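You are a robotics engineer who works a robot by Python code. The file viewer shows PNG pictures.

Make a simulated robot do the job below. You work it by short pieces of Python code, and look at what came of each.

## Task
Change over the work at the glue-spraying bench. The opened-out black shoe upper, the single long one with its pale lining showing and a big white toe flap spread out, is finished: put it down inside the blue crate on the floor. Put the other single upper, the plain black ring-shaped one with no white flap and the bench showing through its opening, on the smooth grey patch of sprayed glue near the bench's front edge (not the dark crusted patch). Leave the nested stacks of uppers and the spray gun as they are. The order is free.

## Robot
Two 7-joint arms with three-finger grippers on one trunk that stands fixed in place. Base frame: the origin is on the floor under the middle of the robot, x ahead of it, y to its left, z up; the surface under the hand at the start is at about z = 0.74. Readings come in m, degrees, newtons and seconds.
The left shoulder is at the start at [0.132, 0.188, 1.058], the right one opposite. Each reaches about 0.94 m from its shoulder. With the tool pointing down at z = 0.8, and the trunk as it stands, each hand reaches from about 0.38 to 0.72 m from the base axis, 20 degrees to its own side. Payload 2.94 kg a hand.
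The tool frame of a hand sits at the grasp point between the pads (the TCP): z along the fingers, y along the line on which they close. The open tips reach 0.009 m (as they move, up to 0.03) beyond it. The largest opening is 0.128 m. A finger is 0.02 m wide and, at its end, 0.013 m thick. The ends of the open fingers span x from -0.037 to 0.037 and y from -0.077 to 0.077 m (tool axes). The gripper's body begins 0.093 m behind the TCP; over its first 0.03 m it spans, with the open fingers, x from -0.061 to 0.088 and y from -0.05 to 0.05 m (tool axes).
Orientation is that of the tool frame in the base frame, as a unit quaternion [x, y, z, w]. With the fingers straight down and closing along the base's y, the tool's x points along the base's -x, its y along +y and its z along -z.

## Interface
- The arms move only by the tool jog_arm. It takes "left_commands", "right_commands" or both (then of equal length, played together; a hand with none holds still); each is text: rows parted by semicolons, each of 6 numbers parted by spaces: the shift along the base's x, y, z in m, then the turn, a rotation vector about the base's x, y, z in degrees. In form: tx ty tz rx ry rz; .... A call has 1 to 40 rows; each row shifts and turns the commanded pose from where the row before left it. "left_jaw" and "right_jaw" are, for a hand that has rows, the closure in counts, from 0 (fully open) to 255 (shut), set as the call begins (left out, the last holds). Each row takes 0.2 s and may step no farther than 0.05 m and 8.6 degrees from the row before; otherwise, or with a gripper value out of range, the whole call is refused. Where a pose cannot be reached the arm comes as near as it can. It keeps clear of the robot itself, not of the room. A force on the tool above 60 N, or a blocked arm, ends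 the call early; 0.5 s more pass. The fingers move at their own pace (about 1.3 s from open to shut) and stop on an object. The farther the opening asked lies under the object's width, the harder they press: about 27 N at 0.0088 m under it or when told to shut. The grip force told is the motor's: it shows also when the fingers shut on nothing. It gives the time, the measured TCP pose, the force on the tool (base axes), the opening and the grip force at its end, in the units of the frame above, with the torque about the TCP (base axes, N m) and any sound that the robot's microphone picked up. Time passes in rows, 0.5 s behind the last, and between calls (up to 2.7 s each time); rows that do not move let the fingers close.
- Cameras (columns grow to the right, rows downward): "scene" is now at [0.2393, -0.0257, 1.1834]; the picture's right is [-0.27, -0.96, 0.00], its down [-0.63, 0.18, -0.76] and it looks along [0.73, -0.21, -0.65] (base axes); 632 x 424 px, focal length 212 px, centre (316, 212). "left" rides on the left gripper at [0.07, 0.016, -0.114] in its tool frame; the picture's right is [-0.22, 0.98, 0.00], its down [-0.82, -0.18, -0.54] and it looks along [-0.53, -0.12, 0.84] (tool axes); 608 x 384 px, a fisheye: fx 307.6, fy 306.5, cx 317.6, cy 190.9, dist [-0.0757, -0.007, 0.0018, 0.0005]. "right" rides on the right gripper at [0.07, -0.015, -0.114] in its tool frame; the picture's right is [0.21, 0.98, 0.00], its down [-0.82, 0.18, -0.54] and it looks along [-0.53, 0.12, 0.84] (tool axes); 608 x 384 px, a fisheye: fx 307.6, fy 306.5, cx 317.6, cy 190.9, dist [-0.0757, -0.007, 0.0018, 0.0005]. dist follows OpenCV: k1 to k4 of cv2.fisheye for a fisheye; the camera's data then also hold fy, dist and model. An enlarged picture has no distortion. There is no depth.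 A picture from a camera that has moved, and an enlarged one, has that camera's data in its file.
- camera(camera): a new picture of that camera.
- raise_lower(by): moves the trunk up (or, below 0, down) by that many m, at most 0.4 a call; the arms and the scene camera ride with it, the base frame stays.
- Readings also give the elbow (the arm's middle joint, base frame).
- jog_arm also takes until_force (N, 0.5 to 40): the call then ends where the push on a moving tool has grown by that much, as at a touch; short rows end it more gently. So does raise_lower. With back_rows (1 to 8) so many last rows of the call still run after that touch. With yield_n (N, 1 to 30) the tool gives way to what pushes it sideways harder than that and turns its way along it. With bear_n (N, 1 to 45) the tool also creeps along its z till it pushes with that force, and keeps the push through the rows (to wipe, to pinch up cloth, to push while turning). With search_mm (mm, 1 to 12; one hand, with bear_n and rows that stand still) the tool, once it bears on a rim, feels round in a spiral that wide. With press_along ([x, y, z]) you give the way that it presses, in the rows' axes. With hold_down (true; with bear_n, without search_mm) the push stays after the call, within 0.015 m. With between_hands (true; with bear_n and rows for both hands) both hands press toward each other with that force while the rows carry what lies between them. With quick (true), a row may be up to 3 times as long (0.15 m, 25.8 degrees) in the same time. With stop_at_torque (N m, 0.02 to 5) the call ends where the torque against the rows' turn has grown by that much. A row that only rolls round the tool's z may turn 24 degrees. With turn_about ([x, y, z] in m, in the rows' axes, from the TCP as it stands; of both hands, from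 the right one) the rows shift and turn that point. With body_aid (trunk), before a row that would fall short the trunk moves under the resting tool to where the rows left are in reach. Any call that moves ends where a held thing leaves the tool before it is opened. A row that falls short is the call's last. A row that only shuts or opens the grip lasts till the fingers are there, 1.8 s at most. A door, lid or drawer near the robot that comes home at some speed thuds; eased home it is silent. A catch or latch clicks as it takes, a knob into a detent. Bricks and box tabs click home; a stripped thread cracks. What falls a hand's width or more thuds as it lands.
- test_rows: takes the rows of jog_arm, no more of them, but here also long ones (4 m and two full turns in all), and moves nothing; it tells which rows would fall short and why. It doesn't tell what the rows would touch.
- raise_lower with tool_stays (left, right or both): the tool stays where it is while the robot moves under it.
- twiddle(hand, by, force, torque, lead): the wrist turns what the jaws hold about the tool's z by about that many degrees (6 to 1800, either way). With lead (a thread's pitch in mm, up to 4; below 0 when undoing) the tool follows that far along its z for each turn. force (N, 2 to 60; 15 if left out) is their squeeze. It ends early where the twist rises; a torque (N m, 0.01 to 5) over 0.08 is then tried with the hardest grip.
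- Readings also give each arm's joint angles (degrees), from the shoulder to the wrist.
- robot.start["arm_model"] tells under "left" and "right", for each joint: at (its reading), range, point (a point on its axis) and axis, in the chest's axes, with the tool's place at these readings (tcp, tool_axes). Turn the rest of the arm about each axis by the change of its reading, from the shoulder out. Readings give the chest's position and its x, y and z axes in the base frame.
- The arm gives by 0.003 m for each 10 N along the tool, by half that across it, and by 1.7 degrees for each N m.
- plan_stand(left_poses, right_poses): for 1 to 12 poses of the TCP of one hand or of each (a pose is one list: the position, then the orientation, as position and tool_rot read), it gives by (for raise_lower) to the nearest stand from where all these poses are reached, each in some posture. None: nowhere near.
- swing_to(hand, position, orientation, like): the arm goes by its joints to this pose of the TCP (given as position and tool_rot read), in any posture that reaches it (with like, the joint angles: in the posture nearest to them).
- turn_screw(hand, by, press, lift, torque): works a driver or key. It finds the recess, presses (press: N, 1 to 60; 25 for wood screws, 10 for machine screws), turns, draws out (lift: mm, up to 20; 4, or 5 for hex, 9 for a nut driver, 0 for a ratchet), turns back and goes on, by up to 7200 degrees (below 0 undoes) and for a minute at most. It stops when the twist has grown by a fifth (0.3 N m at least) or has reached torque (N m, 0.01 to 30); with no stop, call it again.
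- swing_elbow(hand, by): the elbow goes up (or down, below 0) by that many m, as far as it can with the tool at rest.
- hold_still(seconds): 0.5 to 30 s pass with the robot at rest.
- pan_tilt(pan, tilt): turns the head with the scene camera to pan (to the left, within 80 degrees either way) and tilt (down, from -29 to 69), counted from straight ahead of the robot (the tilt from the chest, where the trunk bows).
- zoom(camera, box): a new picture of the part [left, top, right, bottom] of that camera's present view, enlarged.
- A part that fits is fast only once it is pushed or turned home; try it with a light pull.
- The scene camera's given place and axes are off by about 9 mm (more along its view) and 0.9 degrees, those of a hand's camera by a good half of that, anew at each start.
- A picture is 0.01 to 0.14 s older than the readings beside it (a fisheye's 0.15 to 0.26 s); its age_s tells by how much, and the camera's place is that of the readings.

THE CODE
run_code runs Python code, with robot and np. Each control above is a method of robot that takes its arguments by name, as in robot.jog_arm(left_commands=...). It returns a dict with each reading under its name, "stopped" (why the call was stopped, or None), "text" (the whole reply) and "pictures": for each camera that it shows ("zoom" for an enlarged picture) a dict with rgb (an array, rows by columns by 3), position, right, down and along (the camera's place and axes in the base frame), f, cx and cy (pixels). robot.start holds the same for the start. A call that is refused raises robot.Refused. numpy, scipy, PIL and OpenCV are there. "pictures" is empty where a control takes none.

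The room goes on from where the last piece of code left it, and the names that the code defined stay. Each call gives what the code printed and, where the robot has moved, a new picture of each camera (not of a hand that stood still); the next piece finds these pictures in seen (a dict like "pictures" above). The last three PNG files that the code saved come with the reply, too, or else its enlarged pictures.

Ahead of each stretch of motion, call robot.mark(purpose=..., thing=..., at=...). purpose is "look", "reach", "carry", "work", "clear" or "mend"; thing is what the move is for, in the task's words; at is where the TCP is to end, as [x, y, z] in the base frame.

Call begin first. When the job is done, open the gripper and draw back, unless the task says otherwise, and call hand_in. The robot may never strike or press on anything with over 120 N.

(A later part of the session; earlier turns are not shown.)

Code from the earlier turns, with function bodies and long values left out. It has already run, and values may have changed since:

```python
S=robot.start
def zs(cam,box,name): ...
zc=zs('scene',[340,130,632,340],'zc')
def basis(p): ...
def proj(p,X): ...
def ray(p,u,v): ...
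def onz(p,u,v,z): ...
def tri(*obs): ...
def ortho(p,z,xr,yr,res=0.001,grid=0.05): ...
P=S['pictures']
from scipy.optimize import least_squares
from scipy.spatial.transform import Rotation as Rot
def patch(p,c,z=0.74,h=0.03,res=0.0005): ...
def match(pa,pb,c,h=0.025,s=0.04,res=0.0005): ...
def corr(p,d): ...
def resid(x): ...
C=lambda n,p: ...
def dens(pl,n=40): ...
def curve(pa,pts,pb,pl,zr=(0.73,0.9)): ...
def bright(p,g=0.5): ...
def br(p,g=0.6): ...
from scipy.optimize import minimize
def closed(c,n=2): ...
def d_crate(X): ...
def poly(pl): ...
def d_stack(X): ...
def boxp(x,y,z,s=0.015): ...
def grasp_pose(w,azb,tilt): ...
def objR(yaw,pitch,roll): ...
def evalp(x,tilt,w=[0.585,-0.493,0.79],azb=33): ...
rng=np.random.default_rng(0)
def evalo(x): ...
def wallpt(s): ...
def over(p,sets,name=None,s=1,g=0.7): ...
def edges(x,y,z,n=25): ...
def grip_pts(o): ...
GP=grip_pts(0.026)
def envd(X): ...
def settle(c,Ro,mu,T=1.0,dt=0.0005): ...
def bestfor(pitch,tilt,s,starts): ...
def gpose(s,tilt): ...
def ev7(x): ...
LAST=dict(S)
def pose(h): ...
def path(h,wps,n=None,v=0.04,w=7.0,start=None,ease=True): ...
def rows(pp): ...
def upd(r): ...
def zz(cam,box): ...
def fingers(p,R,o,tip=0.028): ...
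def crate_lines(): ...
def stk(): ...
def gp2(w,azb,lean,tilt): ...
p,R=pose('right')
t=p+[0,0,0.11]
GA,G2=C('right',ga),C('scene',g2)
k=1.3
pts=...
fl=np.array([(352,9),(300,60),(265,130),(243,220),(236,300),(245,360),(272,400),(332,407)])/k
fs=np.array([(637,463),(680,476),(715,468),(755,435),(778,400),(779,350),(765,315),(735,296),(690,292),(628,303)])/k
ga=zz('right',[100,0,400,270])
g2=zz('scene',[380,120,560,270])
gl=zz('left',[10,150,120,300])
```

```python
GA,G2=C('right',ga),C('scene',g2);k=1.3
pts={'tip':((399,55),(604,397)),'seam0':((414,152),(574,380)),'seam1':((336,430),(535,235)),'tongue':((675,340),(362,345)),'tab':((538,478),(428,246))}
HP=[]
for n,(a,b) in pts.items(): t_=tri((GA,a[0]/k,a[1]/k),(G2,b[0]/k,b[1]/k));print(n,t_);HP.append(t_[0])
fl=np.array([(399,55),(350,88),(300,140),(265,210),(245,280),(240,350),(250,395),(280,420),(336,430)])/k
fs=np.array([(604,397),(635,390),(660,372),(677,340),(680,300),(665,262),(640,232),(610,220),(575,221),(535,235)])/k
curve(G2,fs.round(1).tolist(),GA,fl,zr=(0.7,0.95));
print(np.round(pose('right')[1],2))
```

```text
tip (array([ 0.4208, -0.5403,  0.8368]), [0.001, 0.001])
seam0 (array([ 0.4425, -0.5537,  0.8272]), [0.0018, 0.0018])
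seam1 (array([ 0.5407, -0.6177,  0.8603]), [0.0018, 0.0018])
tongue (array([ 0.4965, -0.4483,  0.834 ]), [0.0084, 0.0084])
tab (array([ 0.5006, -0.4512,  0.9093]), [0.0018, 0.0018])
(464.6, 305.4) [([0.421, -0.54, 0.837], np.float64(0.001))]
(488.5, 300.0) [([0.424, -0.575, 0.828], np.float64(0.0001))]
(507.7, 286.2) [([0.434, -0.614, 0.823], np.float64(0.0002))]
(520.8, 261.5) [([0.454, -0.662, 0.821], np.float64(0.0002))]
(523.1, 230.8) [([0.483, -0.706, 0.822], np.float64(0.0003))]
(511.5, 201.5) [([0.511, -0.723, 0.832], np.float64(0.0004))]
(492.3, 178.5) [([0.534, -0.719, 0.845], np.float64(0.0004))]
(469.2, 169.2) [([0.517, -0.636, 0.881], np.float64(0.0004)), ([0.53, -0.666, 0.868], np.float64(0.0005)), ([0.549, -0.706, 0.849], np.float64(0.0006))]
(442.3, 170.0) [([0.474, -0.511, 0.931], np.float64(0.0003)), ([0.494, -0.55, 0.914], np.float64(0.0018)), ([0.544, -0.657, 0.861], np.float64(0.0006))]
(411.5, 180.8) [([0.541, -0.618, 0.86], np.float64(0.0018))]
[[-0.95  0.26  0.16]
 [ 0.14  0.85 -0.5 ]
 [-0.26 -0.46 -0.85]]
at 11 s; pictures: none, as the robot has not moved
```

```python
p0,R0=pose('right')
hr=np.array([(0.52,-0.425,0.905),(0.49,-0.44,0.90),(0.47,-0.48,0.88),(0.4425,-0.54,0.84),(0.421,-0.54,0.837),(0.424,-0.575,0.828),(0.434,-0.614,0.823),(0.454,-0.662,0.821),(0.483,-0.706,0.822),(0.511,-0.723,0.832),(0.534,-0.719,0.845),(0.549,-0.70,0.85),(0.544,-0.657,0.861),(0.541,-0.618,0.86),(0.555,-0.56,0.88),(0.56,-0.5,0.9),(0.55,-0.45,0.905)])
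hb=np.array([(0.49,-0.445,0.825),(0.475,-0.5,0.82),(0.48,-0.57,0.803),(0.52,-0.64,0.80),(0.55,-0.6,0.82),(0.565,-0.52,0.84),(0.54,-0.455,0.85)])
HO=np.vstack([closed(hr,3),closed(hb,3)]);HT=(HO-p0)@R0
over(GA,[(HO,(255,255,0))],'a',1.0,.6)
def Rt(yaw,dp,dr): return (Rot.from_euler('z',yaw+93,degrees=True)*Rot.from_euler('x',dp,degrees=True)*Rot.from_euler('y',-dr,degrees=True)).as_matrix()@R0
def evh(x):
    R=Rt(*x[2:5]);Y=HT@R.T;p=np.array([x[0],x[1],0.008-Y[:,2].min()]);Y=Y+p;G=GP@R.T+p
    return dict(p=p,R=R,oc=d_crate(Y).min(),os=d_stack(Y).min(),gc=d_crate(G).min(),gs=d_stack(G).min())
for dp in (15,25,35,45):
  for dr in (-10,5,20):
    f=lambda y:(lambda e:-min(e['oc']+.006,e['os'],e['gc']-0.012,e['gs']-0.012))(evh([y[0]*.01,y[1]*.01,y[2]*5,dp,dr]))
    r=min([minimize(f,x0,method='Nelder-Mead',options=dict(initial_simplex=np.vstack([x0,x0+np.eye(3)]))) for x0 in (np.array([46.5,-8.5,10]),np.array([46.5,-9.5,13]))],key=lambda r:r.fun)
    e=evh([r.x[0]*.01,r.x[1]*.01,r.x[2]*5,dp,dr]);print(dp,dr,round(r.x[2]*5),round(-r.fun,3),{k:np.round(e[k],3).tolist() for k in ('p','oc','os','gc','gs')},np.round(e['R'][:,2],2))
```

```text
15 -10 52 -0.009 {'p': [0.466, -0.065, 0.16], 'oc': -0.015, 'os': -0.009, 'gc': 0.003, 'gs': 0.063} [ 0.14  0.22 -0.96]
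15 5 54 -0.004 {'p': [0.484, -0.081, 0.162], 'oc': -0.01, 'os': -0.004, 'gc': 0.008, 'gs': 0.024} [-0.05  0.35 -0.93]
15 20 46 -0.004 {'p': [0.481, -0.06, 0.166], 'oc': -0.01, 'os': 0.009, 'gc': 0.008, 'gs': 0.008} [-0.14  0.51 -0.85]
25 -10 53 0.006 {'p': [0.467, -0.08, 0.193], 'oc': 0.0, 'os': 0.006, 'gc': 0.018, 'gs': 0.066} [ 0.04  0.08 -1.  ]
25 5 48 0.009 {'p': [0.476, -0.072, 0.201], 'oc': 0.003, 'os': 0.009, 'gc': 0.021, 'gs': 0.058} [-0.12  0.23 -0.97]
25 20 47 0.015 {'p': [0.49, -0.075, 0.206], 'oc': 0.009, 'os': 0.015, 'gc': 0.03, 'gs': 0.031} [-0.25  0.39 -0.89]
35 -10 50 0.011 {'p': [0.477, -0.057, 0.232], 'oc': 0.005, 'os': 0.011, 'gc': 0.023, 'gs': 0.071} [-0.06 -0.06 -1.  ]
35 5 48 0.01 {'p': [0.497, -0.047, 0.235], 'oc': 0.004, 'os': 0.01, 'gc': 0.022, 'gs': 0.064} [-0.22  0.09 -0.97]
35 20 46 0.014 {'p': [0.474, -0.081, 0.24], 'oc': 0.008, 'os': 0.014, 'gc': 0.026, 'gs': 0.066} [-0.34  0.28 -0.9 ]
45 -10 51 0.009 {'p': [0.502, -0.024, 0.263], 'oc': 0.003, 'os': 0.009, 'gc': 0.021, 'gs': 0.064} [-0.16 -0.2  -0.97]
45 5 49 0.007 {'p': [0.462, -0.073, 0.266], 'oc': 0.001, 'os': 0.007, 'gc': 0.019, 'gs': 0.098} [-0.33 -0.04 -0.94]
45 20 46 0.017 {'p': [0.471, -0.086, 0.267], 'oc': 0.011, 'os': 0.017, 'gc': 0.029, 'gs': 0.084} [-0.44  0.16 -0.88]
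at 11 s; pictures: a.png
```

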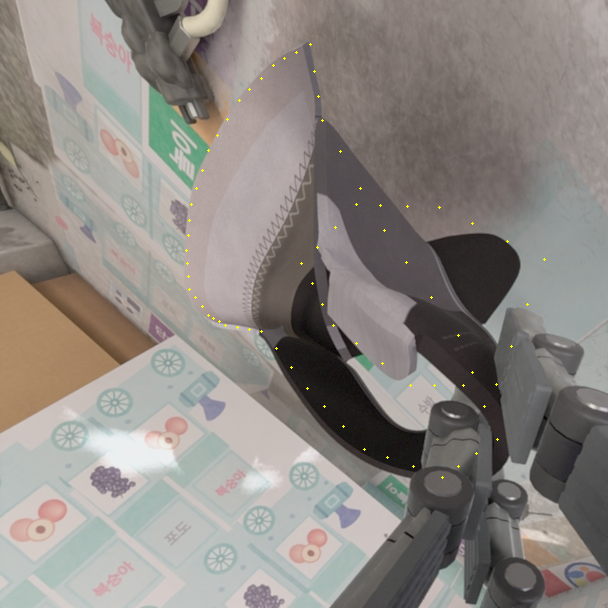

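```python
def d_bench(X):
    s=(0.86-(X[:,0]-X[:,1]))*0.707;h=np.abs(X[:,2]-0.72)-0.02
    d=np.hypot(np.maximum(s,0),np.maximum(h,0))
    def bx(lo,hi): return np.linalg.norm(np.maximum(0,np.maximum(np.array(lo)-X,X-np.array(hi))),axis=1)
    return np.round([d.min(),bx((.63,-.31,.74),(.82,-.17,.81)).min(),bx((.75,-.2,.74),(.95,.02,.89)).min(),bx((.25,-.85,.74),(.44,-.63,.79)).min()],3)
W=[([0.455,-0.24,0.93],Rt(-75,4,0)),([0.425,-0.11,0.90],Rt(-20,16,3)),([0.455,-0.072,0.80],Rt(28,28,7)),([0.472,-0.07,0.72],Rt(48,33,8))]
pp=path('right',W,v=0.03,w=6.0)
print(len(pp[0]))
for p,R in list(zip(pp[0],pp[1].as_matrix()))[::2]: print(np.round(p,3),d_bench(HT@R.T+p))
print(robot.test_rows(right_commands=rows(pp))['text'])
q=Rot.from_matrix(Rt(48,30,8)).as_quat()
for zs_ in ((0.2,),(0.2,0.5),(0.16,0.5),(0.45,),(0.55,),(0.65,)): print(zs_,robot.plan_stand(right_poses=[[0.475,-0.07,z,*q] for z in zs_])['text'])
```

```text
33
[ 0.524 -0.43   0.903] [0.06  0.175 0.321 0.032]
[ 0.51  -0.394  0.91 ] [0.065 0.156 0.302 0.038]
[ 0.488 -0.337  0.92 ] [0.071 0.141 0.281 0.06 ]
[ 0.47  -0.287  0.927] [0.074 0.125 0.272 0.094]
[ 0.457 -0.246  0.93 ] [0.073 0.119 0.256 0.134]
[ 0.448 -0.212  0.929] [0.064 0.095 0.239 0.188]
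[ 0.439 -0.181  0.925] [0.052 0.064 0.215 0.246]
[ 0.432 -0.154  0.919] [0.039 0.005 0.154 0.3  ]
[ 0.428 -0.132  0.912] [0.029 0.    0.102 0.349]
[ 0.425 -0.114  0.903] [0.01  0.    0.073 0.389]
[ 0.426 -0.101  0.892] [0.02  0.009 0.068 0.42 ]
[ 0.432 -0.09   0.874] [0.054 0.036 0.072 0.447]
[ 0.44  -0.081  0.85 ] [0.091 0.069 0.096 0.476]
[ 0.449 -0.074  0.822] [0.119 0.094 0.133 0.504]
[ 0.457 -0.072  0.791] [0.134 0.113 0.184 0.525]
[ 0.466 -0.07   0.749] [0.154 0.143 0.214 0.527]
[ 0.472 -0.07   0.72 ] [0.174 0.153 0.228 0.531]
right hand would fall short: row 31, 32 (row 31: joint 1, 2 at its end (1 is at the shoulder); short by 0.011 m and 2.0 degrees; another posture of the arm reaches the last pose; with body_aid the robot looks for a place from which the rows are in reach)
(0.2,) by: -0.2
(0.2, 0.5) by: -0.2
(0.16, 0.5) by: -0.2
(0.45,) by: -0.1
(0.55,) by: 0.0
(0.65,) by: 0.0
at 11 s; pictures: scene
```

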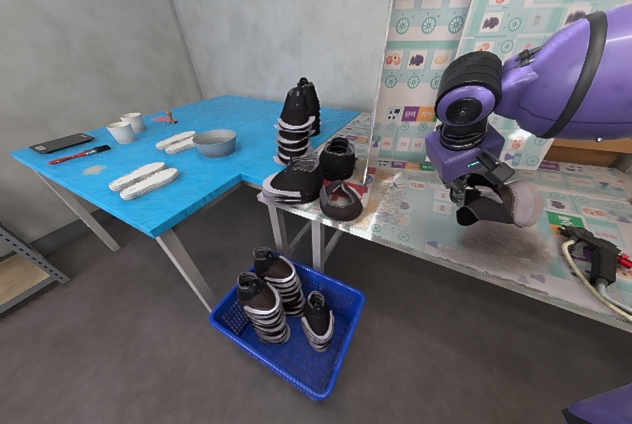

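```python
AM=S['arm_model']['right'];RNG=np.array(AM['range'])
def chest(): return np.array(LAST['chest position']),np.array(LAST['chest axes']).T
def fk(q,ch=None):
    cp,cR=ch or chest();R=np.eye(3);t=np.zeros(3);J=[];A=[]
    for i in range(7):
        a=np.array(AM['axis'][i]);p=np.array(AM['point'][i]);J.append(R@p+t);A.append(R@a)
        Ri=Rot.from_rotvec(a*np.radians(q[i]-AM['at'][i])).as_matrix();t=t+R@(p-Ri@p);R=R@Ri
    return cR@(R@np.array(AM['tcp'])+t)+cp,cR@R@np.array(AM['tool_axes']).T,np.array(J)@cR.T+cp,np.array(A)@cR.T
qn=np.array(LAST['right_joint angles']);a=fk(qn);print(np.round(a[0],3),np.round(a[1],2),np.round(a[2],3))
def ik(p,R,q0,ch=None):
    def r(q):
        a=fk(q,ch);return np.r_[(a[0]-p)*100,Rot.from_matrix(a[1]@R.T).as_rotvec()*30,(q-q0)*1e-3]
    s=least_squares(r,np.clip(q0,RNG[:,0]+.1,RNG[:,1]-.1),bounds=(RNG[:,0],RNG[:,1]),max_nfev=60);return s.x,np.linalg.norm(s.fun[:6])
def sols(p,R,ch=None,n=40):
    L=[]
    for i in range(n):
        q,e=ik(np.array(p),R,rng.uniform(RNG[:,0],RNG[:,1]),ch)
        if e<0.1 and all(np.abs(q-l).max()>14 for l in L):L.append(q)
    for q in sorted(L,key=lambda q:q[0]):print('  ',np.round(q).astype(int),np.round(fk(q,ch)[2][3],2))
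print('now');sols(*pose('right'))
print('mid');sols(*W[1])
print('end');sols(*W[-1])
```

```text
[ 0.524 -0.429  0.903] [[-0.95  0.26  0.16]
 [ 0.15  0.85 -0.5 ]
 [-0.26 -0.46 -0.85]] [[ 0.099 -0.124  1.041]
 [ 0.093 -0.197  1.048]
 [ 0.124 -0.296  1.08 ]
 [ 0.227 -0.52   1.153]
 [ 0.325 -0.466  1.143]
 [ 0.486 -0.309  1.105]
 [ 0.495 -0.337  1.058]]
now
   [-31 114  70 118  75 -96  58] [ 0.23 -0.52  1.15]
   [ -31  114   69  118 -105   96 -122] [ 0.23 -0.52  1.15]
   [ 23 147  -6 121  96 -59  60] [ 0.24 -0.4   1.31]
   [  23  147   -6  121  -84   59 -120] [ 0.24 -0.4   1.31]
   [ 23 130   5 121  87 -77  61] [ 0.23 -0.47  1.25]
   [  57   92   -7  123 -114  115 -128] [ 0.25 -0.54  1.04]
   [  70  102  -26  124 -107  104 -124] [ 0.23 -0.54  1.1 ]
   [  82  105  -40  124   74 -102   57] [ 0.23 -0.53  1.12]
   [  87  105  -45  124 -106  101 -123] [ 0.23 -0.53  1.12]
   [  90    4   48  125  -65 -115  -63] [ 0.42 -0.13  0.83]
   [ 90   4  49 125 114 115 117] [ 0.42 -0.12  0.83]
   [106  -6  65 125 -75 -96 -70] [ 0.43 -0.04  0.9 ]
   [107 106 -67 125  74 -99  58] [ 0.23 -0.53  1.13]
   [112  -9  72 125 102  90 108] [ 0.44 -0.02  0.94]
   [ 112  106  -72  125 -106   99 -122] [ 0.23 -0.53  1.14]
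   [129 -11  91 125 -84 -72 -74] [0.44 0.02 1.03]
   [ 136  106  -98  125 -107   97 -121] [ 0.23 -0.53  1.15]
   [158  -3 122 125  83  41 106] [0.41 0.01 1.2 ]
   [170   7 135 124  70  25 113] [ 0.39 -0.04  1.28]
mid
   [-14 130  67 144  94 -65  32] [ 0.29 -0.46  1.21]
   [ -14  131   67  144  -86   65 -148] [ 0.29 -0.46  1.21]
end
   [  69   43  -26  116   74 -115  -53] [ 0.35 -0.36  0.81]
   [  70   45  -29  116 -104  112  127] [ 0.36 -0.37  0.82]
   [ 83  59 -49 117  86 -94 -49] [ 0.39 -0.41  0.91]
   [ 89  63 -57 117 -91  88 131] [ 0.4  -0.42  0.94]
   [108  68 -82 118 -83  72 130] [ 0.42 -0.42  1.03]
   [ 134   65 -115  117  108  -52  -55] [ 0.44 -0.38  1.13]
at 11 s; pictures: none, as the robot has not moved
```

```python
def jpath(q0,q1,show=True):
    m=[]
    for t in np.linspace(0,1,11):
        p,R,J,_=fk(q0+(q1-q0)*t);d=d_bench(HT@R.T+p);m.append(d)
        if show:print('   ',np.round(p,3),np.round(R[:,2],2),'toe',np.round(HT[27]@R.T+p,2),'elb',np.round(J[3],2),d)
    return np.min(m,0)
for tp,R in (([0.47,-0.07,0.85],Rt(48,33,8)),([0.47,-0.07,0.72],Rt(48,33,8)),([0.44,-0.25,0.93],Rt(-80,5,0)),([0.40,-0.15,0.88],Rt(-70,10,0)),([0.38,-0.08,0.85],Rt(-40,15,0)),([0.40,-0.04,0.85],Rt(0,20,0)),([0.42,0.0,0.85],Rt(48,25,8))):
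    q,e=ik(np.array(tp),R,np.array([85,85,-50,125,85,-90,0.]));print(tp,np.round(q),round(e,2),jpath(qn,q,True))
```

```text
0.02 -0.17 -0.98] toe [ 0.56 -0.67  0.63] elb [ 0.18 -0.56  1.04] [0.    0.177 0.339 0.056]
    [ 0.479 -0.389  0.762] [-0.01 -0.05 -1.  ] toe [ 0.6  -0.58  0.56] elb [ 0.19 -0.55  1.  ] [0.    0.135 0.296 0.126]
    [ 0.486 -0.33   0.736] [-0.04  0.06 -1.  ] toe [ 0.64 -0.46  0.51] elb [ 0.22 -0.54  0.97] [0.    0.097 0.244 0.206]
    [ 0.491 -0.262  0.72 ] [-0.09  0.15 -0.98] toe [ 0.67 -0.32  0.49] elb [ 0.26 -0.52  0.94] [0.035 0.103 0.209 0.298]
    [ 0.491 -0.192  0.714] [-0.14  0.2  -0.97] toe [ 0.68 -0.17  0.48] elb [ 0.3  -0.49  0.93] [0.079 0.116 0.213 0.396]
    [ 0.483 -0.125  0.715] [-0.19  0.2  -0.96] toe [ 0.66 -0.03  0.49] elb [ 0.35 -0.46  0.93] [0.129 0.127 0.231 0.478]
    [ 0.47 -0.07  0.72] [-0.23  0.16 -0.96] toe [0.6  0.09 0.5 ] elb [ 0.39 -0.42  0.94] [0.175 0.154 0.23  0.531]
[0.47, -0.07, 0.72] [ 88.  62. -55. 118.  89. -88. -49.] 0.0 [0.    0.097 0.209 0.   ]
    [ 0.524 -0.429  0.903] [ 0.16 -0.5  -0.85] toe [ 0.51 -0.72  0.83] elb [ 0.23 -0.52  1.15] [0.06  0.175 0.32  0.032]
    [ 0.507 -0.433  0.91 ] [ 0.15 -0.5  -0.85] toe [ 0.48 -0.72  0.83] elb [ 0.21 -0.53  1.15] [0.063 0.189 0.336 0.033]
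    [ 0.492 -0.431  0.91 ] [ 0.13 -0.48 -0.87] toe [ 0.45 -0.72  0.83] elb [ 0.2  -0.53  1.14] [0.057 0.196 0.346 0.026]
    [ 0.48  -0.421  0.906] [ 0.13 -0.44 -0.89] toe [ 0.44 -0.7   0.81] elb [ 0.2  -0.54  1.13] [0.045 0.195 0.348 0.011]
    [ 0.472 -0.403  0.901] [ 0.12 -0.4  -0.91] toe [ 0.43 -0.68  0.79] elb [ 0.2  -0.54  1.11] [0.031 0.187 0.341 0.   ]
    [ 0.467 -0.379  0.896] [ 0.12 -0.36 -0.92] toe [ 0.43 -0.65  0.78] elb [ 0.21 -0.54  1.09] [0.019 0.175 0.329 0.   ]
    [ 0.463 -0.351  0.894] [ 0.13 -0.33 -0.93] toe [ 0.43 -0.62  0.77] elb [ 0.23 -0.54  1.08] [0.012 0.165 0.314 0.007]
    [ 0.461 -0.321  0.897] [ 0.14 -0.31 -0.94] toe [ 0.44 -0.59  0.77] elb [ 0.25 -0.53  1.07] [0.013 0.154 0.299 0.037]
    [ 0.457 -0.293  0.904] [ 0.16 -0.31 -0.94] toe [ 0.46 -0.57  0.78] elb [ 0.28 -0.52  1.08] [0.022 0.141 0.288 0.066]
    [ 0.453 -0.268  0.916] [ 0.19 -0.34 -0.92] toe [ 0.48 -0.55  0.8 ] elb [ 0.31 -0.51  1.09] [0.041 0.134 0.282 0.093]
    [ 0.447 -0.25   0.932] [ 0.23 -0.38 -0.9 ] toe [ 0.49 -0.53  0.83] elb [ 0.33 -0.49  1.11] [0.07  0.136 0.275 0.118]
[0.44, -0.25, 0.93] [ 111.   88.  -51.  144.   92. -115.   80.] 0.87 [0.012 0.134 0.275 0.   ]
    [ 0.524 -0.429  0.903] [ 0.16 -0.5  -0.85] toe [ 0.51 -0.72  0.83] elb [ 0.23 -0.52  1.15] [0.06  0.175 0.32  0.032]
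    [ 0.499 -0.442  0.902] [ 0.13 -0.48 -0.87] toe [ 0.46 -0.73  0.82] elb [ 0.2  -0.53  1.14] [0.05  0.199 0.348 0.019]
    [ 0.479 -0.441  0.89 ] [ 0.1  -0.43 -0.9 ] toe [ 0.42 -0.72  0.79] elb [ 0.19 -0.54  1.12] [0.024 0.207 0.362 0.   ]
    [ 0.465 -0.422  0.872] [ 0.08 -0.36 -0.93] toe [ 0.39 -0.69  0.75] elb [ 0.18 -0.55  1.09] [0.   0.2  0.36 0.  ]
    [ 0.459 -0.388  0.853] [ 0.06 -0.27 -0.96] toe [ 0.38 -0.64  0.71] elb [ 0.2  -0.55  1.05] [0.    0.184 0.344 0.011]
    [ 0.458 -0.343  0.84 ] [ 0.05 -0.2  -0.98] toe [ 0.39 -0.59  0.67] elb [ 0.22 -0.54  1.02] [0.    0.163 0.318 0.066]
    [ 0.457 -0.291  0.836] [ 0.05 -0.14 -0.99] toe [ 0.4  -0.53  0.66] elb [ 0.26 -0.53  1.  ] [0.    0.15  0.293 0.119]
    [ 0.453 -0.239  0.84 ] [ 0.05 -0.12 -0.99] toe [ 0.42 -0.48  0.66] elb [ 0.3  -0.51  0.99] [0.    0.144 0.277 0.165]
    [ 0.446 -0.193  0.85 ] [ 0.07 -0.14 -0.99] toe [ 0.45 -0.44  0.68] elb [ 0.35 -0.48  1.  ] [0.    0.143 0.268 0.201]
    [ 0.436 -0.158  0.866] [ 0.12 -0.19 -0.97] toe [ 0.48 -0.41  0.71] elb [ 0.39 -0.44  1.03] [0.    0.138 0.264 0.22 ]
    [ 0.427 -0.138  0.885] [ 0.21 -0.29 -0.93] toe [ 0.51 -0.4   0.76] elb [ 0.43 -0.4   1.07] [0.019 0.11  0.256 0.236]
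[0.4, -0.15, 0.88] [ 114.   67.  -58.  144.   92. -115.   93.] 3.75 [0.    0.11  0.256 0.   ]
    [ 0.524 -0.429  0.903] [ 0.16 -0.5  -0.85] toe [ 0.51 -0.72  0.83] elb [ 0.23 -0.52  1.15] [0.06  0.175 0.32  0.032]
    [ 0.496 -0.45   0.899] [ 0.13 -0.48 -0.87] toe [ 0.46 -0.74  0.82] elb [ 0.2  -0.54  1.14] [0.048 0.206 0.355 0.017]
    [ 0.474 -0.451  0.881] [ 0.1  -0.42 -0.9 ] toe [ 0.42 -0.73  0.78] elb [ 0.18 -0.55  1.11] [0.015 0.217 0.373 0.   ]
    [ 0.46  -0.432  0.856] [ 0.08 -0.34 -0.94] toe [ 0.4  -0.7   0.73] elb [ 0.17 -0.55  1.07] [0.   0.21 0.37 0.  ]
    [ 0.455 -0.393  0.83 ] [ 0.07 -0.23 -0.97] toe [ 0.41 -0.65  0.68] elb [ 0.18 -0.55  1.02] [0.    0.185 0.346 0.034]
    [ 0.457 -0.338  0.812] [ 0.06 -0.14 -0.99] toe [ 0.42 -0.58  0.64] elb [ 0.21 -0.54  0.98] [0.    0.156 0.311 0.105]
    [ 0.459 -0.273  0.804] [ 0.06 -0.06 -1.  ] toe [ 0.46 -0.5   0.61] elb [ 0.25 -0.52  0.95] [0.    0.133 0.279 0.177]
    [ 0.456 -0.206  0.808] [ 0.06 -0.01 -1.  ] toe [ 0.49 -0.43  0.61] elb [ 0.3  -0.49  0.93] [0.021 0.123 0.251 0.248]
    [ 0.447 -0.144  0.82 ] [ 0.08  0.   -1.  ] toe [ 0.53 -0.35  0.62] elb [ 0.36 -0.45  0.93] [0.03  0.111 0.233 0.308]
    [ 0.431 -0.094  0.837] [ 0.13 -0.02 -0.99] toe [ 0.57 -0.29  0.65] elb [ 0.41 -0.4   0.95] [0.028 0.076 0.184 0.356]
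    [ 0.414 -0.06   0.854] [ 0.22 -0.08 -0.97] toe [ 0.6  -0.24  0.7 ] elb [ 0.45 -0.35  0.99] [0.013 0.026 0.138 0.392]
[0.38, -0.08, 0.85] [ 104.   54.  -51.  144.   83. -115.   70.] 5.02 [0.    0.026 0.138 0.   ]
    [ 0.524 -0.429  0.903] [ 0.16 -0.5  -0.85] toe [ 0.51 -0.72  0.83] elb [ 0.23 -0.52  1.15] [0.06  0.175 0.32  0.032]
    [ 0.496 -0.452  0.9  ] [ 0.13 -0.48 -0.87] toe [ 0.48 -0.74  0.82] elb [ 0.19 -0.54  1.14] [0.051 0.208 0.356 0.022]
    [ 0.472 -0.456  0.883] [ 0.11 -0.42 -0.9 ] toe [ 0.45 -0.74  0.79] elb [ 0.17 -0.55  1.1 ] [0.022 0.221 0.374 0.   ]
    [ 0.457 -0.441  0.859] [ 0.09 -0.33 -0.94] toe [ 0.45 -0.72  0.74] elb [ 0.16 -0.56  1.06] [0.    0.213 0.371 0.   ]
    [ 0.451 -0.407  0.832] [ 0.09 -0.23 -0.97] toe [ 0.47 -0.67  0.68] elb [ 0.17 -0.56  1.01] [0.    0.188 0.35  0.045]
    [ 0.452 -0.355  0.811] [ 0.09 -0.12 -0.99] toe [ 0.5  -0.6   0.64] elb [ 0.19 -0.55  0.97] [0.    0.157 0.315 0.11 ]
    [ 0.455 -0.292  0.801] [ 0.09 -0.01 -1.  ] toe [ 0.55 -0.5   0.6 ] elb [ 0.22 -0.53  0.93] [0.    0.115 0.268 0.189]
    [ 0.456 -0.222  0.802] [ 0.09  0.08 -0.99] toe [ 0.59 -0.39  0.59] elb [ 0.27 -0.5   0.9 ] [0.014 0.087 0.218 0.274]
    [ 0.449 -0.152  0.813] [ 0.09  0.13 -0.99] toe [ 0.63 -0.27  0.61] elb [ 0.32 -0.46  0.88] [0.04  0.072 0.156 0.355]
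    [ 0.434 -0.088  0.831] [ 0.11  0.16 -0.98] toe [ 0.66 -0.15  0.64] elb [ 0.37 -0.41  0.89] [0.069 0.078 0.124 0.43 ]
    [ 0.41  -0.036  0.851] [ 0.15  0.16 -0.98] toe [ 0.66 -0.04  0.68] elb [ 0.42 -0.36  0.9 ] [0.112 0.09  0.105 0.498]
[0.4, -0.04, 0.85] [  88.   49.  -33.  144.   80. -115.   21.] 1.43 [0.    0.072 0.105 0.   ]
    [ 0.524 -0.429  0.903] [ 0.16 -0.5  -0.85] toe [ 0.51 -0.72  0.83] elb [ 0.23 -0.52  1.15] [0.06  0.175 0.32  0.032]
    [ 0.504 -0.445  0.897] [ 0.14 -0.45 -0.88] toe [ 0.51 -0.73  0.81] elb [ 0.2  -0.53  1.14] [0.043 0.194 0.342 0.017]
    [ 0.49  -0.444  0.879] [ 0.12 -0.35 -0.93] toe [ 0.51 -0.72  0.77] elb [ 0.18 -0.55  1.11] [0.007 0.196 0.347 0.   ]
    [ 0.483 -0.423  0.855] [ 0.11 -0.23 -0.97] toe [ 0.54 -0.68  0.71] elb [ 0.17 -0.55  1.08] [0.    0.174 0.333 0.014]
    [ 0.483 -0.383  0.831] [ 0.11 -0.09 -0.99] toe [ 0.58 -0.61  0.65] elb [ 0.18 -0.55  1.04] [0.    0.138 0.301 0.088]
    [ 0.488 -0.327  0.813] [ 0.09  0.05 -0.99] toe [ 0.63 -0.5   0.61] elb [ 0.21 -0.55  1.  ] [0.    0.083 0.244 0.176]
    [ 0.492 -0.258  0.806] [ 0.06  0.18 -0.98] toe [ 0.67 -0.37  0.59] elb [ 0.24 -0.53  0.97] [0.    0.044 0.176 0.267]
    [ 0.489 -0.183  0.809] [ 0.01  0.28 -0.96] toe [ 0.69 -0.22  0.59] elb [ 0.29 -0.51  0.95] [0.041 0.042 0.125 0.363]
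    [ 0.476 -0.111  0.821] [-0.05  0.33 -0.94] toe [ 0.69 -0.06  0.61] elb [ 0.34 -0.47  0.94] [0.088 0.094 0.123 0.46 ]
    [ 0.452 -0.048  0.837] [-0.11  0.32 -0.94] toe [0.64 0.08 0.64] elb [ 0.39 -0.43  0.95] [0.156 0.118 0.156 0.552]
    [ 0.42 -0.    0.85] [-0.15  0.26 -0.95] toe [0.57 0.18 0.66] elb [ 0.43 -0.38  0.98] [0.226 0.19  0.198 0.6  ]
[0.42, 0.0, 0.85] [ 99.  59. -48. 131.  97. -91. -30.] 0.0 [0.    0.042 0.123 0.   ]
at 11 s; pictures: none, as the robot has not moved
```

```python
def track(pp,q0,ch=None):
    q=q0
    for p,R in zip(pp[0],pp[1].as_matrix()): q,e=ik(p,R,q,ch)
    return q,e
opts={'A':[([0.46,-0.25,0.945],Rt(-68,0,0)),([0.43,-0.10,0.95],Rt(-20,4,2)),([0.44,-0.05,0.92],Rt(15,10,4))],
'B':[([0.46,-0.25,0.94],Rt(-75,0,0)),([0.42,-0.08,0.93],Rt(-45,4,2))],
'C':[([0.46,-0.25,0.945],Rt(-65,0,0)),([0.43,-0.10,0.95],Rt(-15,4,2)),([0.45,-0.06,0.89],Rt(35,16,5))]}
for n,W in opts.items():
    pp=path('right',W,v=0.03,w=6.0)
    print(n,len(pp[0]),np.min([d_bench(HT@R.T+p) for p,R in zip(pp[0],pp[1].as_matrix())],0),robot.test_rows(right_commands=rows(pp))['text'])
    q0,e=track(pp,qn);print(np.round(q0),e)
    q1,e=ik(np.array([0.47,-0.07,0.72]),Rt(48,33,8),np.array([80,55,-45,118,85,-95,-50.]));print(np.round(q1),e)
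    print(jpath(q0,q1,True))
```

```text
A 25 [0.06  0.026 0.036 0.032] right hand would fall short: row 12, 13, 14, 16 (row 12: joint 4 at its end (1 is at the shoulder); short by 0.009 m and 3.0 degrees; another posture of the arm reaches the last pose; with body_aid the robot looks for a place from which the rows are in reach)
[-34. 132.  89. 139.  94. -61.  -4.] 1.6782567195421676e-05
[ 80.  57. -45. 117.  85. -97. -49.] 3.2392377072743306e-06
    [ 0.44 -0.05  0.92] [ 0.27  0.32 -0.91] toe [0.71 0.03 0.8 ] elb [ 0.32 -0.45  1.18] [0.12  0.08  0.045 0.532]
    [ 0.479 -0.127  0.925] [ 0.35  0.19 -0.92] toe [ 0.76 -0.1   0.81] elb [ 0.27 -0.48  1.19] [0.068 0.007 0.    0.448]
    [ 0.5   -0.2    0.926] [ 0.39  0.1  -0.92] toe [ 0.78 -0.21  0.82] elb [ 0.23 -0.51  1.17] [0.058 0.    0.    0.372]
    [ 0.507 -0.26   0.916] [ 0.38  0.05 -0.93] toe [ 0.79 -0.29  0.8 ] elb [ 0.2  -0.53  1.14] [0.044 0.    0.053 0.308]
    [ 0.506 -0.298  0.891] [ 0.33  0.06 -0.94] toe [ 0.78 -0.34  0.76] elb [ 0.18 -0.55  1.1 ] [0.009 0.    0.101 0.265]
    [ 0.503 -0.309  0.854] [ 0.26  0.12 -0.96] toe [ 0.76 -0.34  0.71] elb [ 0.18 -0.55  1.05] [0.    0.    0.104 0.255]
    [ 0.5   -0.291  0.814] [ 0.18  0.19 -0.97] toe [ 0.75 -0.3   0.64] elb [ 0.2  -0.55  1.  ] [0.    0.005 0.091 0.279]
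    [ 0.499 -0.249  0.776] [ 0.07  0.26 -0.96] toe [ 0.73 -0.21  0.59] elb [ 0.23 -0.53  0.95] [0.004 0.046 0.116 0.34 ]
    [ 0.494 -0.191  0.748] [-0.05  0.29 -0.96] toe [ 0.7  -0.11  0.55] elb [ 0.28 -0.5   0.92] [0.06  0.095 0.163 0.416]
    [ 0.485 -0.128  0.73 ] [-0.16  0.26 -0.95] toe [0.66 0.   0.52] elb [ 0.33 -0.46  0.9 ] [0.123 0.115 0.21  0.479]
    [ 0.47 -0.07  0.72] [-0.23  0.16 -0.96] toe [0.6  0.09 0.5 ] elb [ 0.38 -0.41  0.9 ] [0.175 0.154 0.23  0.531]
[0.    0.    0.    0.255]
B 16 [0.06  0.029 0.12  0.032] right hand would fall short: row 14, 15 (row 14: joint 2, 4 at its end (1 is at the shoulder); short by 0.007 m and 1.0 degrees; the last pose is in reach with the trunk moved by -0.05 m; with body_aid the robot looks for a place from which the rows are in reach)
[-27. 147.  90. 144.  90. -90.  72.] 0.7239653607313209
[ 80.  57. -45. 117.  85. -97. -49.] 3.2392377072743306e-06
    [ 0.421 -0.085  0.931] [ 0.45 -0.14 -0.88] toe [ 0.63 -0.28  0.84] elb [ 0.36 -0.38  1.22] [0.087 0.026 0.12  0.363]
    [ 0.459 -0.158  0.951] [ 0.46 -0.27 -0.84] toe [ 0.66 -0.38  0.89] elb [ 0.32 -0.42  1.23] [0.112 0.049 0.157 0.3  ]
    [ 0.479 -0.23   0.963] [ 0.43 -0.34 -0.84] toe [ 0.66 -0.46  0.91] elb [ 0.27 -0.46  1.22] [0.129 0.086 0.195 0.243]
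    [ 0.484 -0.291  0.958] [ 0.36 -0.35 -0.87] toe [ 0.66 -0.53  0.89] elb [ 0.23 -0.5   1.2 ] [0.116 0.103 0.229 0.19 ]
    [ 0.483 -0.333  0.934] [ 0.29 -0.29 -0.91] toe [ 0.66 -0.56  0.84] elb [ 0.21 -0.53  1.15] [0.072 0.105 0.253 0.146]
    [ 0.482 -0.349  0.894] [ 0.21 -0.19 -0.96] toe [ 0.67 -0.55  0.76] elb [ 0.2  -0.55  1.1 ] [0.007 0.1   0.257 0.13 ]
    [ 0.484 -0.334  0.846] [ 0.13 -0.06 -0.99] toe [ 0.68 -0.48  0.67] elb [ 0.21 -0.55  1.04] [0.    0.07  0.231 0.165]
    [ 0.488 -0.29   0.799] [ 0.05  0.07 -1.  ] toe [ 0.7  -0.37  0.6 ] elb [ 0.24 -0.54  0.98] [0.    0.045 0.175 0.236]
    [ 0.491 -0.224  0.761] [-0.05  0.16 -0.99] toe [ 0.7  -0.22  0.54] elb [ 0.28 -0.51  0.94] [0.03  0.078 0.166 0.342]
    [ 0.485 -0.147  0.735] [-0.15  0.2  -0.97] toe [ 0.67 -0.06  0.51] elb [ 0.33 -0.46  0.91] [0.102 0.113 0.208 0.453]
    [ 0.47 -0.07  0.72] [-0.23  0.16 -0.96] toe [0.6  0.09 0.5 ] elb [ 0.38 -0.41  0.9 ] [0.175 0.154 0.23  0.531]
[0.    0.026 0.12  0.13 ]
C 28 [0.06  0.024 0.037 0.032] right hand would fall short: row 11, 12, 13, 14, 16 (row 11: joint 4 at its end (1 is at the shoulder); short by 0.008 m and 2.0 degrees; another posture of the arm reaches the last pose; with body_aid the robot looks for a place from which the rows are in reach)
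[-41. 133.  88. 130. 106. -60. -37.] 1.7777338105235743e-05
[ 80.  57. -45. 117.  85. -97. -49.] 3.2392377072743306e-06
    [ 0.45 -0.06  0.89] [ 0.06  0.34 -0.94] toe [0.66 0.1  0.74] elb [ 0.32 -0.46  1.16] [0.144 0.101 0.097 0.545]
    [ 0.484 -0.141  0.895] [ 0.16  0.22 -0.96] toe [ 0.72 -0.03  0.75] elb [ 0.28 -0.48  1.18] [0.04  0.    0.027 0.458]
    [ 0.5   -0.215  0.898] [ 0.21  0.14 -0.97] toe [ 0.76 -0.15  0.75] elb [ 0.24 -0.51  1.17] [0.009 0.    0.    0.38 ]
    [ 0.502 -0.275  0.89 ] [ 0.22  0.11 -0.97] toe [ 0.76 -0.24  0.74] elb [ 0.2  -0.53  1.14] [0.    0.    0.012 0.318]
    [ 0.497 -0.312  0.868] [ 0.2   0.12 -0.97] toe [ 0.76 -0.3   0.71] elb [ 0.18 -0.55  1.1 ] [0.    0.    0.062 0.274]
    [ 0.492 -0.321  0.834] [ 0.15  0.17 -0.97] toe [ 0.74 -0.3   0.67] elb [ 0.18 -0.55  1.05] [0.    0.    0.088 0.261]
    [ 0.489 -0.301  0.796] [ 0.08  0.24 -0.97] toe [ 0.73 -0.26  0.61] elb [ 0.19 -0.55  1.  ] [0.    0.037 0.11  0.288]
    [ 0.488 -0.257  0.762] [-0.    0.29 -0.96] toe [ 0.71 -0.19  0.57] elb [ 0.23 -0.53  0.95] [0.014 0.071 0.146 0.349]
    [ 0.487 -0.196  0.738] [-0.1   0.31 -0.95] toe [ 0.68 -0.09  0.53] elb [ 0.27 -0.5   0.92] [0.072 0.11  0.185 0.413]
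    [ 0.481 -0.13   0.725] [-0.19  0.27 -0.95] toe [0.65 0.01 0.51] elb [ 0.33 -0.46  0.9 ] [0.129 0.122 0.222 0.478]
    [ 0.47 -0.07  0.72] [-0.23  0.16 -0.96] toe [0.6  0.09 0.5 ] elb [ 0.38 -0.41  0.9 ] [0.175 0.154 0.23  0.531]
[0.    0.    0.    0.261]
at 11 s; pictures: scene
```

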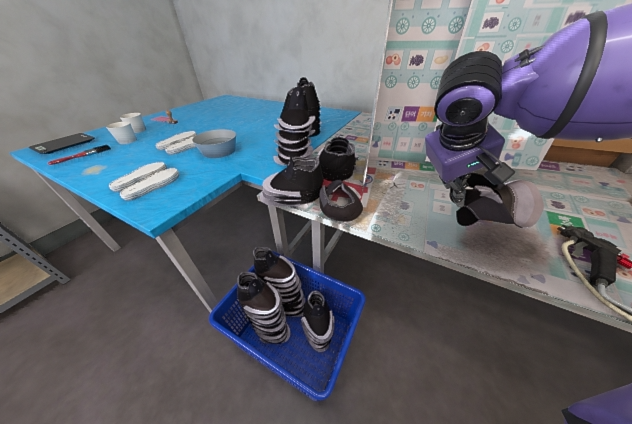

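```python
print('board corner',tri((C('scene',zc),443,83),(C('right',P['right']),75,165)))
t_=robot.test_rows(right_commands='0 0 0.01 0 0 0');print(t_.keys())
def fine(X):
    def bx(lo,hi): return np.linalg.norm(np.maximum(0,np.maximum(np.array(lo)-X,X-np.array(hi))),axis=1).min()
    s=(0.86-(X[:,0]-X[:,1]))*0.707;h=np.abs(X[:,2]-0.72)-0.02
    return min(np.hypot(np.maximum(s,0),np.maximum(h,0)).min(),bx((.63,-.31,.74),(.82,-.17,.81)),bx((.75,-.2,.74),(.95,.02,.89)),bx((.25,-.85,.74),(.43,-.68,.78)),bx((.76,-.6,.74),(.95,-.35,1.3))-0.03)
for tp,R in (([0.48,-0.28,0.98],Rt(-70,0,0)),([0.48,-0.22,0.98],Rt(-50,0,0)),([0.48,-0.16,0.98],Rt(-35,0,0)),([0.47,-0.12,0.98],Rt(-10,0,0)),([0.47,-0.2,1.0],Rt(-60,8,0)),([0.45,-0.12,1.0],Rt(-30,10,5)),([0.46,-0.07,0.98],Rt(45,5,0))):
  for s0 in ([85,105,-35,135,85,-95,40.],[115,100,-65,135,90,-90,30.],[145,95,-100,135,95,-80,30.]):
    q,e=ik(np.array(tp),R,np.array(s0))
    cl=[fine(HT@a[1].T+a[0]) for a in (fk(qn+(q-qn)*t) for t in np.linspace(0,1,11))]
    print(tp,np.round(q).astype(int),round(e,2),np.round(fk(q)[2][3],2),np.round(cl,3))
```

```text
board corner (array([ 0.6179, -0.8903,  0.8088]), [0.0043, 0.0043])
dict_keys(['stopped', 'text', 'every row is in reach', 'pictures'])
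[0.48, -0.28, 0.98] [ 113   94  -48  141   87 -115   60] 0.0 [ 0.3  -0.5   1.13] [0.051 0.056 0.057 0.055 0.051 0.053 0.067 0.072 0.086 0.107 0.121]
[0.48, -0.28, 0.98] [ 125   96  -62  141   88 -111   60] 0.0 [ 0.29 -0.5   1.15] [0.051 0.055 0.056 0.053 0.05  0.057 0.064 0.071 0.085 0.107 0.121]
[0.48, -0.28, 0.98] [ 155   97  -96  141   88 -104   60] 0.0 [ 0.27 -0.5   1.19] [0.051 0.053 0.051 0.046 0.047 0.049 0.05  0.059 0.078 0.104 0.121]
[0.48, -0.22, 0.98] [ 108   85  -38  144   87 -115   49] 0.18 [ 0.34 -0.48  1.1 ] [0.051 0.055 0.054 0.05  0.052 0.053 0.052 0.059 0.075 0.068 0.044]
[0.48, -0.22, 0.98] [ 108   85  -38  144   87 -115   49] 0.18 [ 0.34 -0.48  1.1 ] [0.051 0.055 0.054 0.05  0.052 0.053 0.052 0.059 0.075 0.068 0.044]
[0.48, -0.22, 0.98] [ 170   92 -111  144   88  -91   50] 0.6 [ 0.28 -0.48  1.22] [0.051 0.051 0.049 0.041 0.028 0.022 0.026 0.041 0.041 0.042 0.042]
[0.48, -0.16, 0.98] [ 110   76  -37  144   86 -115   42] 0.66 [ 0.39 -0.45  1.08] [0.051 0.052 0.045 0.038 0.039 0.029 0.027 0.037 0.033 0.018 0.012]
[0.48, -0.16, 0.98] [ 110   76  -37  144   86 -115   42] 0.66 [ 0.39 -0.45  1.08] [0.051 0.052 0.045 0.038 0.039 0.029 0.027 0.037 0.033 0.018 0.012]
[0.48, -0.16, 0.98] [ 110   76  -37  144   86 -115   42] 0.66 [ 0.39 -0.45  1.08] [0.051 0.052 0.045 0.038 0.039 0.029 0.027 0.037 0.033 0.018 0.012]
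[0.47, -0.12, 0.98] [  99   67  -20  144   85 -115   18] 1.4 [ 0.4  -0.43  1.02] [ 0.051  0.053  0.048  0.046  0.035  0.024  0.022  0.027 -0.006  0.022
  0.008]
[0.47, -0.12, 0.98] [  99   67  -20  144   85 -115   18] 1.4 [ 0.4  -0.43  1.02] [ 0.051  0.053  0.048  0.046  0.035  0.024  0.022  0.027 -0.006  0.022
  0.008]
[0.47, -0.12, 0.98] [  99   67  -20  144   85 -115   18] 1.4 [ 0.4  -0.43  1.02] [ 0.051  0.053  0.048  0.046  0.035  0.024  0.022  0.027 -0.006  0.022
  0.008]
[0.47, -0.2, 1.0] [ 119   83  -45  139   98 -115   62] 0.0 [ 0.36 -0.47  1.13] [0.051 0.049 0.041 0.028 0.037 0.033 0.032 0.04  0.059 0.084 0.096]
[0.47, -0.2, 1.0] [ 132   88  -61  139   98 -108   61] 0.0 [ 0.33 -0.47  1.16] [0.051 0.049 0.041 0.034 0.038 0.031 0.031 0.041 0.061 0.078 0.096]
[0.47, -0.2, 1.0] [160  90 -94 139  99 -97  59] 0.0 [ 0.3  -0.47  1.22] [0.051 0.047 0.04  0.037 0.023 0.016 0.018 0.032 0.057 0.068 0.096]
[0.45, -0.12, 1.0] [ 115   77  -35  144   98 -106   45] 0.0 [ 0.38 -0.45  1.11] [0.051 0.05  0.045 0.045 0.031 0.02  0.018 0.028 0.025 0.018 0.053]
[0.45, -0.12, 1.0] [ 120   80  -41  144   99 -102   45] 0.0 [ 0.37 -0.46  1.13] [0.051 0.051 0.049 0.045 0.033 0.023 0.021 0.031 0.019 0.019 0.053]
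[0.45, -0.12, 1.0] [ 120   80  -42  144   99 -102   45] 0.01 [ 0.37 -0.46  1.13] [0.051 0.051 0.05  0.045 0.033 0.023 0.021 0.03  0.019 0.019 0.053]
[0.46, -0.07, 0.98] [ 96  76 -23 135 104 -89 -41] 0.0 [ 0.37 -0.47  1.04] [ 0.051  0.058  0.047  0.03   0.015  0.008 -0.025  0.     0.     0.02
  0.093]
[0.46, -0.07, 0.98] [115  89 -48 136 109 -73 -46] 0.0 [ 0.33 -0.49  1.12] [ 0.051  0.054  0.041  0.027  0.015 -0.017 -0.022  0.     0.     0.025
  0.093]
[0.46, -0.07, 0.98] [145  93 -85 137 112 -62 -50] 0.0 [ 0.3  -0.49  1.18] [ 0.051  0.05   0.033  0.015  0.003 -0.03   0.     0.     0.     0.031
  0.093]
at 11 s; pictures: scene
```

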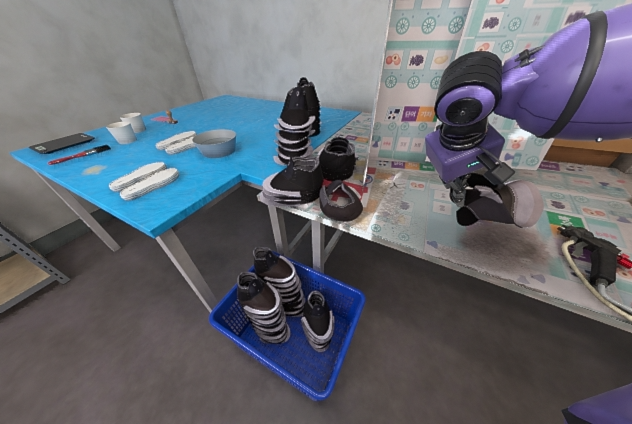

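```python
ps,Rs_=np.array([0.485,-0.285,1.0]),Rt(-70,2,0)
qs,e=ik(ps,Rs_,np.array([125,96,-62,141,88,-110,60.]));print(np.round(qs,1),e)
print(np.round([fine(HT@a[1].T+a[0]) for a in (fk(qn+(qs-qn)*t) for t in np.linspace(0,1,11))],3));jpath(qn,qs)
W=[([0.455,-0.15,1.02],Rt(-30,13,4)),([0.445,-0.075,0.98],Rt(15,20,6)),([0.465,-0.07,0.85],Rt(43,29,8)),([0.472,-0.07,0.72],Rt(48,33,8))]
pp=path('right',W,v=0.03,w=6.0,start=(ps,Rs_));q=qs
for p,R in list(zip(pp[0],pp[1].as_matrix()))[::2]:
    q,e=ik(p,R,q);print(np.round(p,3),np.round(q).astype(int),round(e,2),np.round(fk(q)[2][3],2),round(fine(HT@R.T+p),3))
```

```text
[ 126.7   97.3  -60.6  137.7   90.7 -110.9   56.2] 1.9689490345678636e-05
[0.051 0.057 0.06  0.06  0.059 0.068 0.076 0.083 0.098 0.12  0.117]
    [ 0.524 -0.429  0.903] [ 0.16 -0.5  -0.85] toe [ 0.51 -0.72  0.83] elb [ 0.23 -0.52  1.15] [0.06  0.175 0.32  0.032]
    [ 0.515 -0.431  0.917] [ 0.17 -0.5  -0.85] toe [ 0.5  -0.72  0.84] elb [ 0.22 -0.52  1.15] [0.073 0.185 0.329 0.043]
    [ 0.507 -0.429  0.925] [ 0.17 -0.49 -0.86] toe [ 0.49 -0.72  0.85] elb [ 0.21 -0.53  1.15] [0.078 0.189 0.333 0.047]
    [ 0.501 -0.422  0.931] [ 0.18 -0.46 -0.87] toe [ 0.49 -0.71  0.85] elb [ 0.2  -0.53  1.14] [0.078 0.188 0.332 0.046]
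    [ 0.497 -0.409  0.934] [ 0.19 -0.43 -0.88] toe [ 0.49 -0.7   0.84] elb [ 0.21 -0.54  1.13] [0.076 0.181 0.325 0.043]
    [ 0.496 -0.392  0.938] [ 0.2  -0.4  -0.89] toe [ 0.5  -0.68  0.84] elb [ 0.21 -0.54  1.12] [0.074 0.17  0.313 0.042]
    [ 0.496 -0.37   0.943] [ 0.22 -0.37 -0.9 ] toe [ 0.52 -0.65  0.84] elb [ 0.22 -0.54  1.12] [0.076 0.159 0.299 0.052]
    [ 0.496 -0.347  0.952] [ 0.24 -0.35 -0.9 ] toe [ 0.54 -0.63  0.84] elb [ 0.24 -0.53  1.12] [0.083 0.148 0.284 0.076]
    [ 0.494 -0.323  0.965] [ 0.27 -0.34 -0.9 ] toe [ 0.55 -0.6   0.86] elb [ 0.26 -0.52  1.12] [0.098 0.138 0.271 0.107]
    [ 0.491 -0.302  0.981] [ 0.3  -0.35 -0.89] toe [ 0.57 -0.58  0.88] elb [ 0.27 -0.52  1.13] [0.12  0.137 0.257 0.141]
    [ 0.485 -0.285  1.   ] [ 0.33 -0.37 -0.87] toe [ 0.59 -0.56  0.92] elb [ 0.28 -0.51  1.15] [0.15  0.149 0.248 0.175]
[ 0.485 -0.285  1.   ] [ 127   97  -61  138   91 -111   56] 0.0 [ 0.28 -0.51  1.15] 0.117
[ 0.479 -0.259  1.007] [ 128   96  -59  139   94 -109   54] 0.0 [ 0.29 -0.5   1.16] 0.099
[ 0.469 -0.218  1.015] [ 130   93  -56  140   99 -106   49] 0.0 [ 0.3  -0.49  1.16] 0.073
[ 0.461 -0.182  1.019] [ 131   92  -54  140  102 -101   43] 0.0 [ 0.31 -0.49  1.16] 0.048
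[ 0.455 -0.153  1.02 ] [130  91 -52 140 105 -95  35] 0.0 [ 0.31 -0.49  1.16] 0.064
[ 0.452 -0.128  1.018] [129  89 -51 139 107 -92  26] 0.0 [ 0.32 -0.48  1.16] 0.041
[ 0.448 -0.105  1.01 ] [127  87 -51 138 108 -89  17] 0.0 [ 0.34 -0.47  1.15] 0.04
[ 0.446 -0.086  0.998] [124  85 -51 137 110 -86   7] 0.0 [ 0.35 -0.47  1.14] 0.048
[ 0.445 -0.076  0.983] [120  83 -50 135 111 -84  -5] 0.0 [ 0.36 -0.47  1.13] 0.061
[ 0.449 -0.073  0.951] [116  81 -52 132 111 -84 -18] 0.0 [ 0.37 -0.46  1.11] 0.079
[ 0.459 -0.071  0.894] [110  77 -56 128 108 -83 -31] 0.0 [ 0.38 -0.45  1.08] 0.089
[ 0.466 -0.07   0.837] [106  73 -60 124 104 -84 -42] 0.0 [ 0.4  -0.44  1.05] 0.1
[ 0.47  -0.07   0.782] [102  70 -64 122  99 -82 -45] 0.0 [ 0.4  -0.43  1.02] 0.127
[ 0.472 -0.07   0.732] [ 98  67 -68 118  94 -80 -49] 0.0 [ 0.41 -0.42  0.99] 0.149
at 11 s; pictures: none, as the robot has not moved
```

```python
robot.mark(purpose='carry',thing='opened-out black shoe upper with the white toe flap',at=[0.472,-0.07,0.62])
r=upd(robot.swing_to(hand='right',position=ps.tolist(),orientation=Rot.from_matrix(Rs_).as_quat().tolist(),like=qs.tolist()))
W=[([0.452,-0.15,1.025],Rt(-32,13,4)),([0.44,-0.07,0.995],Rt(15,20,6)),([0.462,-0.066,0.85],Rt(43,29,8)),([0.472,-0.07,0.66],Rt(48,35,8))]
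pp=path('right',W,v=0.03,w=6.0);print(len(pp[0]),robot.test_rows(right_commands=rows(pp))['text'],min(fine(HT@R.T+p) for p,R in zip(pp[0],pp[1].as_matrix())))
```

```text
Traceback (most recent call last):
  File "code39", line 3, in <module>
    r=upd(robot.swing_to(hand='right',position=ps.tolist(),orientation=Rot.from_matrix(Rs_).as_quat().tolist(),like=qs.tolist()))
          ~~~~~~~~~~~~~~^^^^^^^^^^^^^^^^^^^^^^^^^^^^^^^^^^^^^^^^^^^^^^^^^^^^^^^^^^^^^^^^^^^^^^^^^^^^^^^^^^^^^^^^^^^^^^^^^^^^^^^^
Refused: it found no way there; nothing moved
at 11 s; pictures: scene
```

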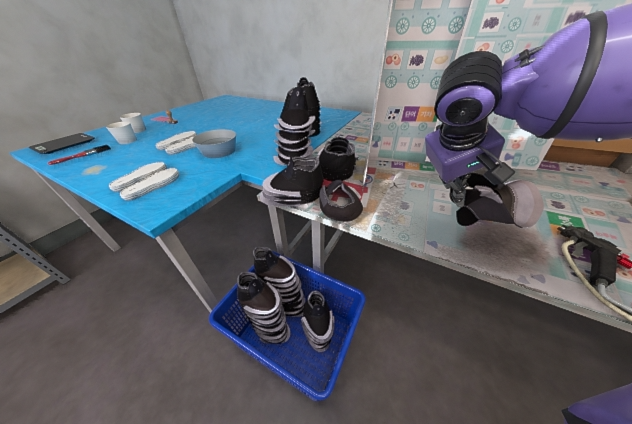

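```python
cand=[]
for tp,R in (([0.50,-0.28,1.02],Rt(-72,8,0)),([0.51,-0.32,1.02],Rt(-78,8,0)),([0.50,-0.36,1.02],Rt(-85,8,0)),([0.48,-0.38,1.0],Rt(-85,6,3)),([0.52,-0.38,1.0],Rt(-88,3,0))):
  for s0 in ([85,105,-30,130,85,-95,55.],[110,100,-55,130,90,-95,55.],[145,100,-90,130,95,-90,55.]):
    q,e=ik(np.array(tp),R,np.array(s0))
    cl=[fine(HT@a[1].T+a[0]) for a in (fk(qn+(q-qn)*t) for t in np.linspace(0,1,11))]
    cand.append((tp,R,q,min(cl)));print(len(cand)-1,tp,np.round(q).astype(int),round(e,2),np.round(fk(q)[2][3],2),np.round(cl,3))
```

```text
0 [0.5, -0.28, 1.02] [ 115   94  -44  130   94 -115   55] 0.0 [ 0.3  -0.5   1.13] [0.051 0.057 0.059 0.057 0.054 0.058 0.074 0.081 0.095 0.118 0.113]
1 [0.5, -0.28, 1.02] [ 121   95  -51  130   95 -113   54] 0.0 [ 0.29 -0.5   1.15] [0.051 0.057 0.058 0.057 0.055 0.061 0.073 0.081 0.095 0.118 0.113]
2 [0.5, -0.28, 1.02] [ 152   98  -87  131   96 -104   54] 0.0 [ 0.27 -0.5   1.19] [0.051 0.055 0.055 0.052 0.054 0.06  0.062 0.073 0.091 0.117 0.113]
3 [0.51, -0.32, 1.02] [ 109   97  -40  126   92 -115   52] 0.0 [ 0.28 -0.51  1.13] [0.051 0.059 0.065 0.067 0.066 0.067 0.075 0.093 0.106 0.124 0.128]
4 [0.51, -0.32, 1.02] [ 119   99  -51  127   93 -112   52] 0.0 [ 0.27 -0.51  1.15] [0.051 0.059 0.065 0.066 0.066 0.068 0.078 0.094 0.106 0.124 0.128]
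5 [0.51, -0.32, 1.02] [ 150  101  -87  127   93 -106   52] 0.0 [ 0.25 -0.51  1.18] [0.051 0.058 0.061 0.06  0.06  0.065 0.078 0.086 0.1   0.122 0.128]
6 [0.5, -0.36, 1.02] [  97  102  -30  125   92 -115   53] 0.0 [ 0.25 -0.53  1.13] [0.051 0.061 0.07  0.076 0.08  0.083 0.086 0.093 0.106 0.125 0.149]
7 [0.5, -0.36, 1.02] [ 116  105  -51  125   93 -111   53] 0.0 [ 0.24 -0.52  1.15] [0.051 0.061 0.07  0.076 0.08  0.083 0.087 0.095 0.108 0.126 0.149]
8 [0.5, -0.36, 1.02] [ 149  106  -87  126   92 -108   53] 0.0 [ 0.23 -0.52  1.17] [0.051 0.061 0.069 0.074 0.076 0.078 0.082 0.092 0.107 0.127 0.149]
9 [0.48, -0.38, 1.0] [  88  114  -28  131   92 -101   53] 0.0 [ 0.18 -0.53  1.17] [0.051 0.063 0.075 0.085 0.094 0.102 0.108 0.113 0.117 0.121 0.124]
10 [0.48, -0.38, 1.0] [ 113  113  -52  132   90 -104   53] 0.0 [ 0.19 -0.53  1.16] [0.051 0.064 0.076 0.086 0.095 0.101 0.106 0.111 0.114 0.119 0.124]
11 [0.48, -0.38, 1.0] [ 147  112  -87  133   88 -105   53] 0.0 [ 0.19 -0.53  1.15] [0.051 0.066 0.079 0.09  0.098 0.103 0.106 0.108 0.111 0.116 0.124]
12 [0.52, -0.38, 1.0] [ 100  101  -39  123   84 -115   53] 0.0 [ 0.26 -0.52  1.13] [0.051 0.06  0.069 0.075 0.079 0.08  0.082 0.088 0.1   0.12  0.145]
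13 [0.52, -0.38, 1.0] [ 114  103  -54  124   85 -112   54] 0.0 [ 0.25 -0.52  1.14] [0.051 0.06  0.068 0.074 0.076 0.078 0.08  0.088 0.101 0.12  0.145]
14 [0.52, -0.38, 1.0] [ 147  104  -90  125   85 -108   54] 0.0 [ 0.24 -0.52  1.17] [0.051 0.059 0.066 0.069 0.069 0.069 0.072 0.082 0.099 0.121 0.145]
at 11 s; pictures: none, as the robot has not moved
```

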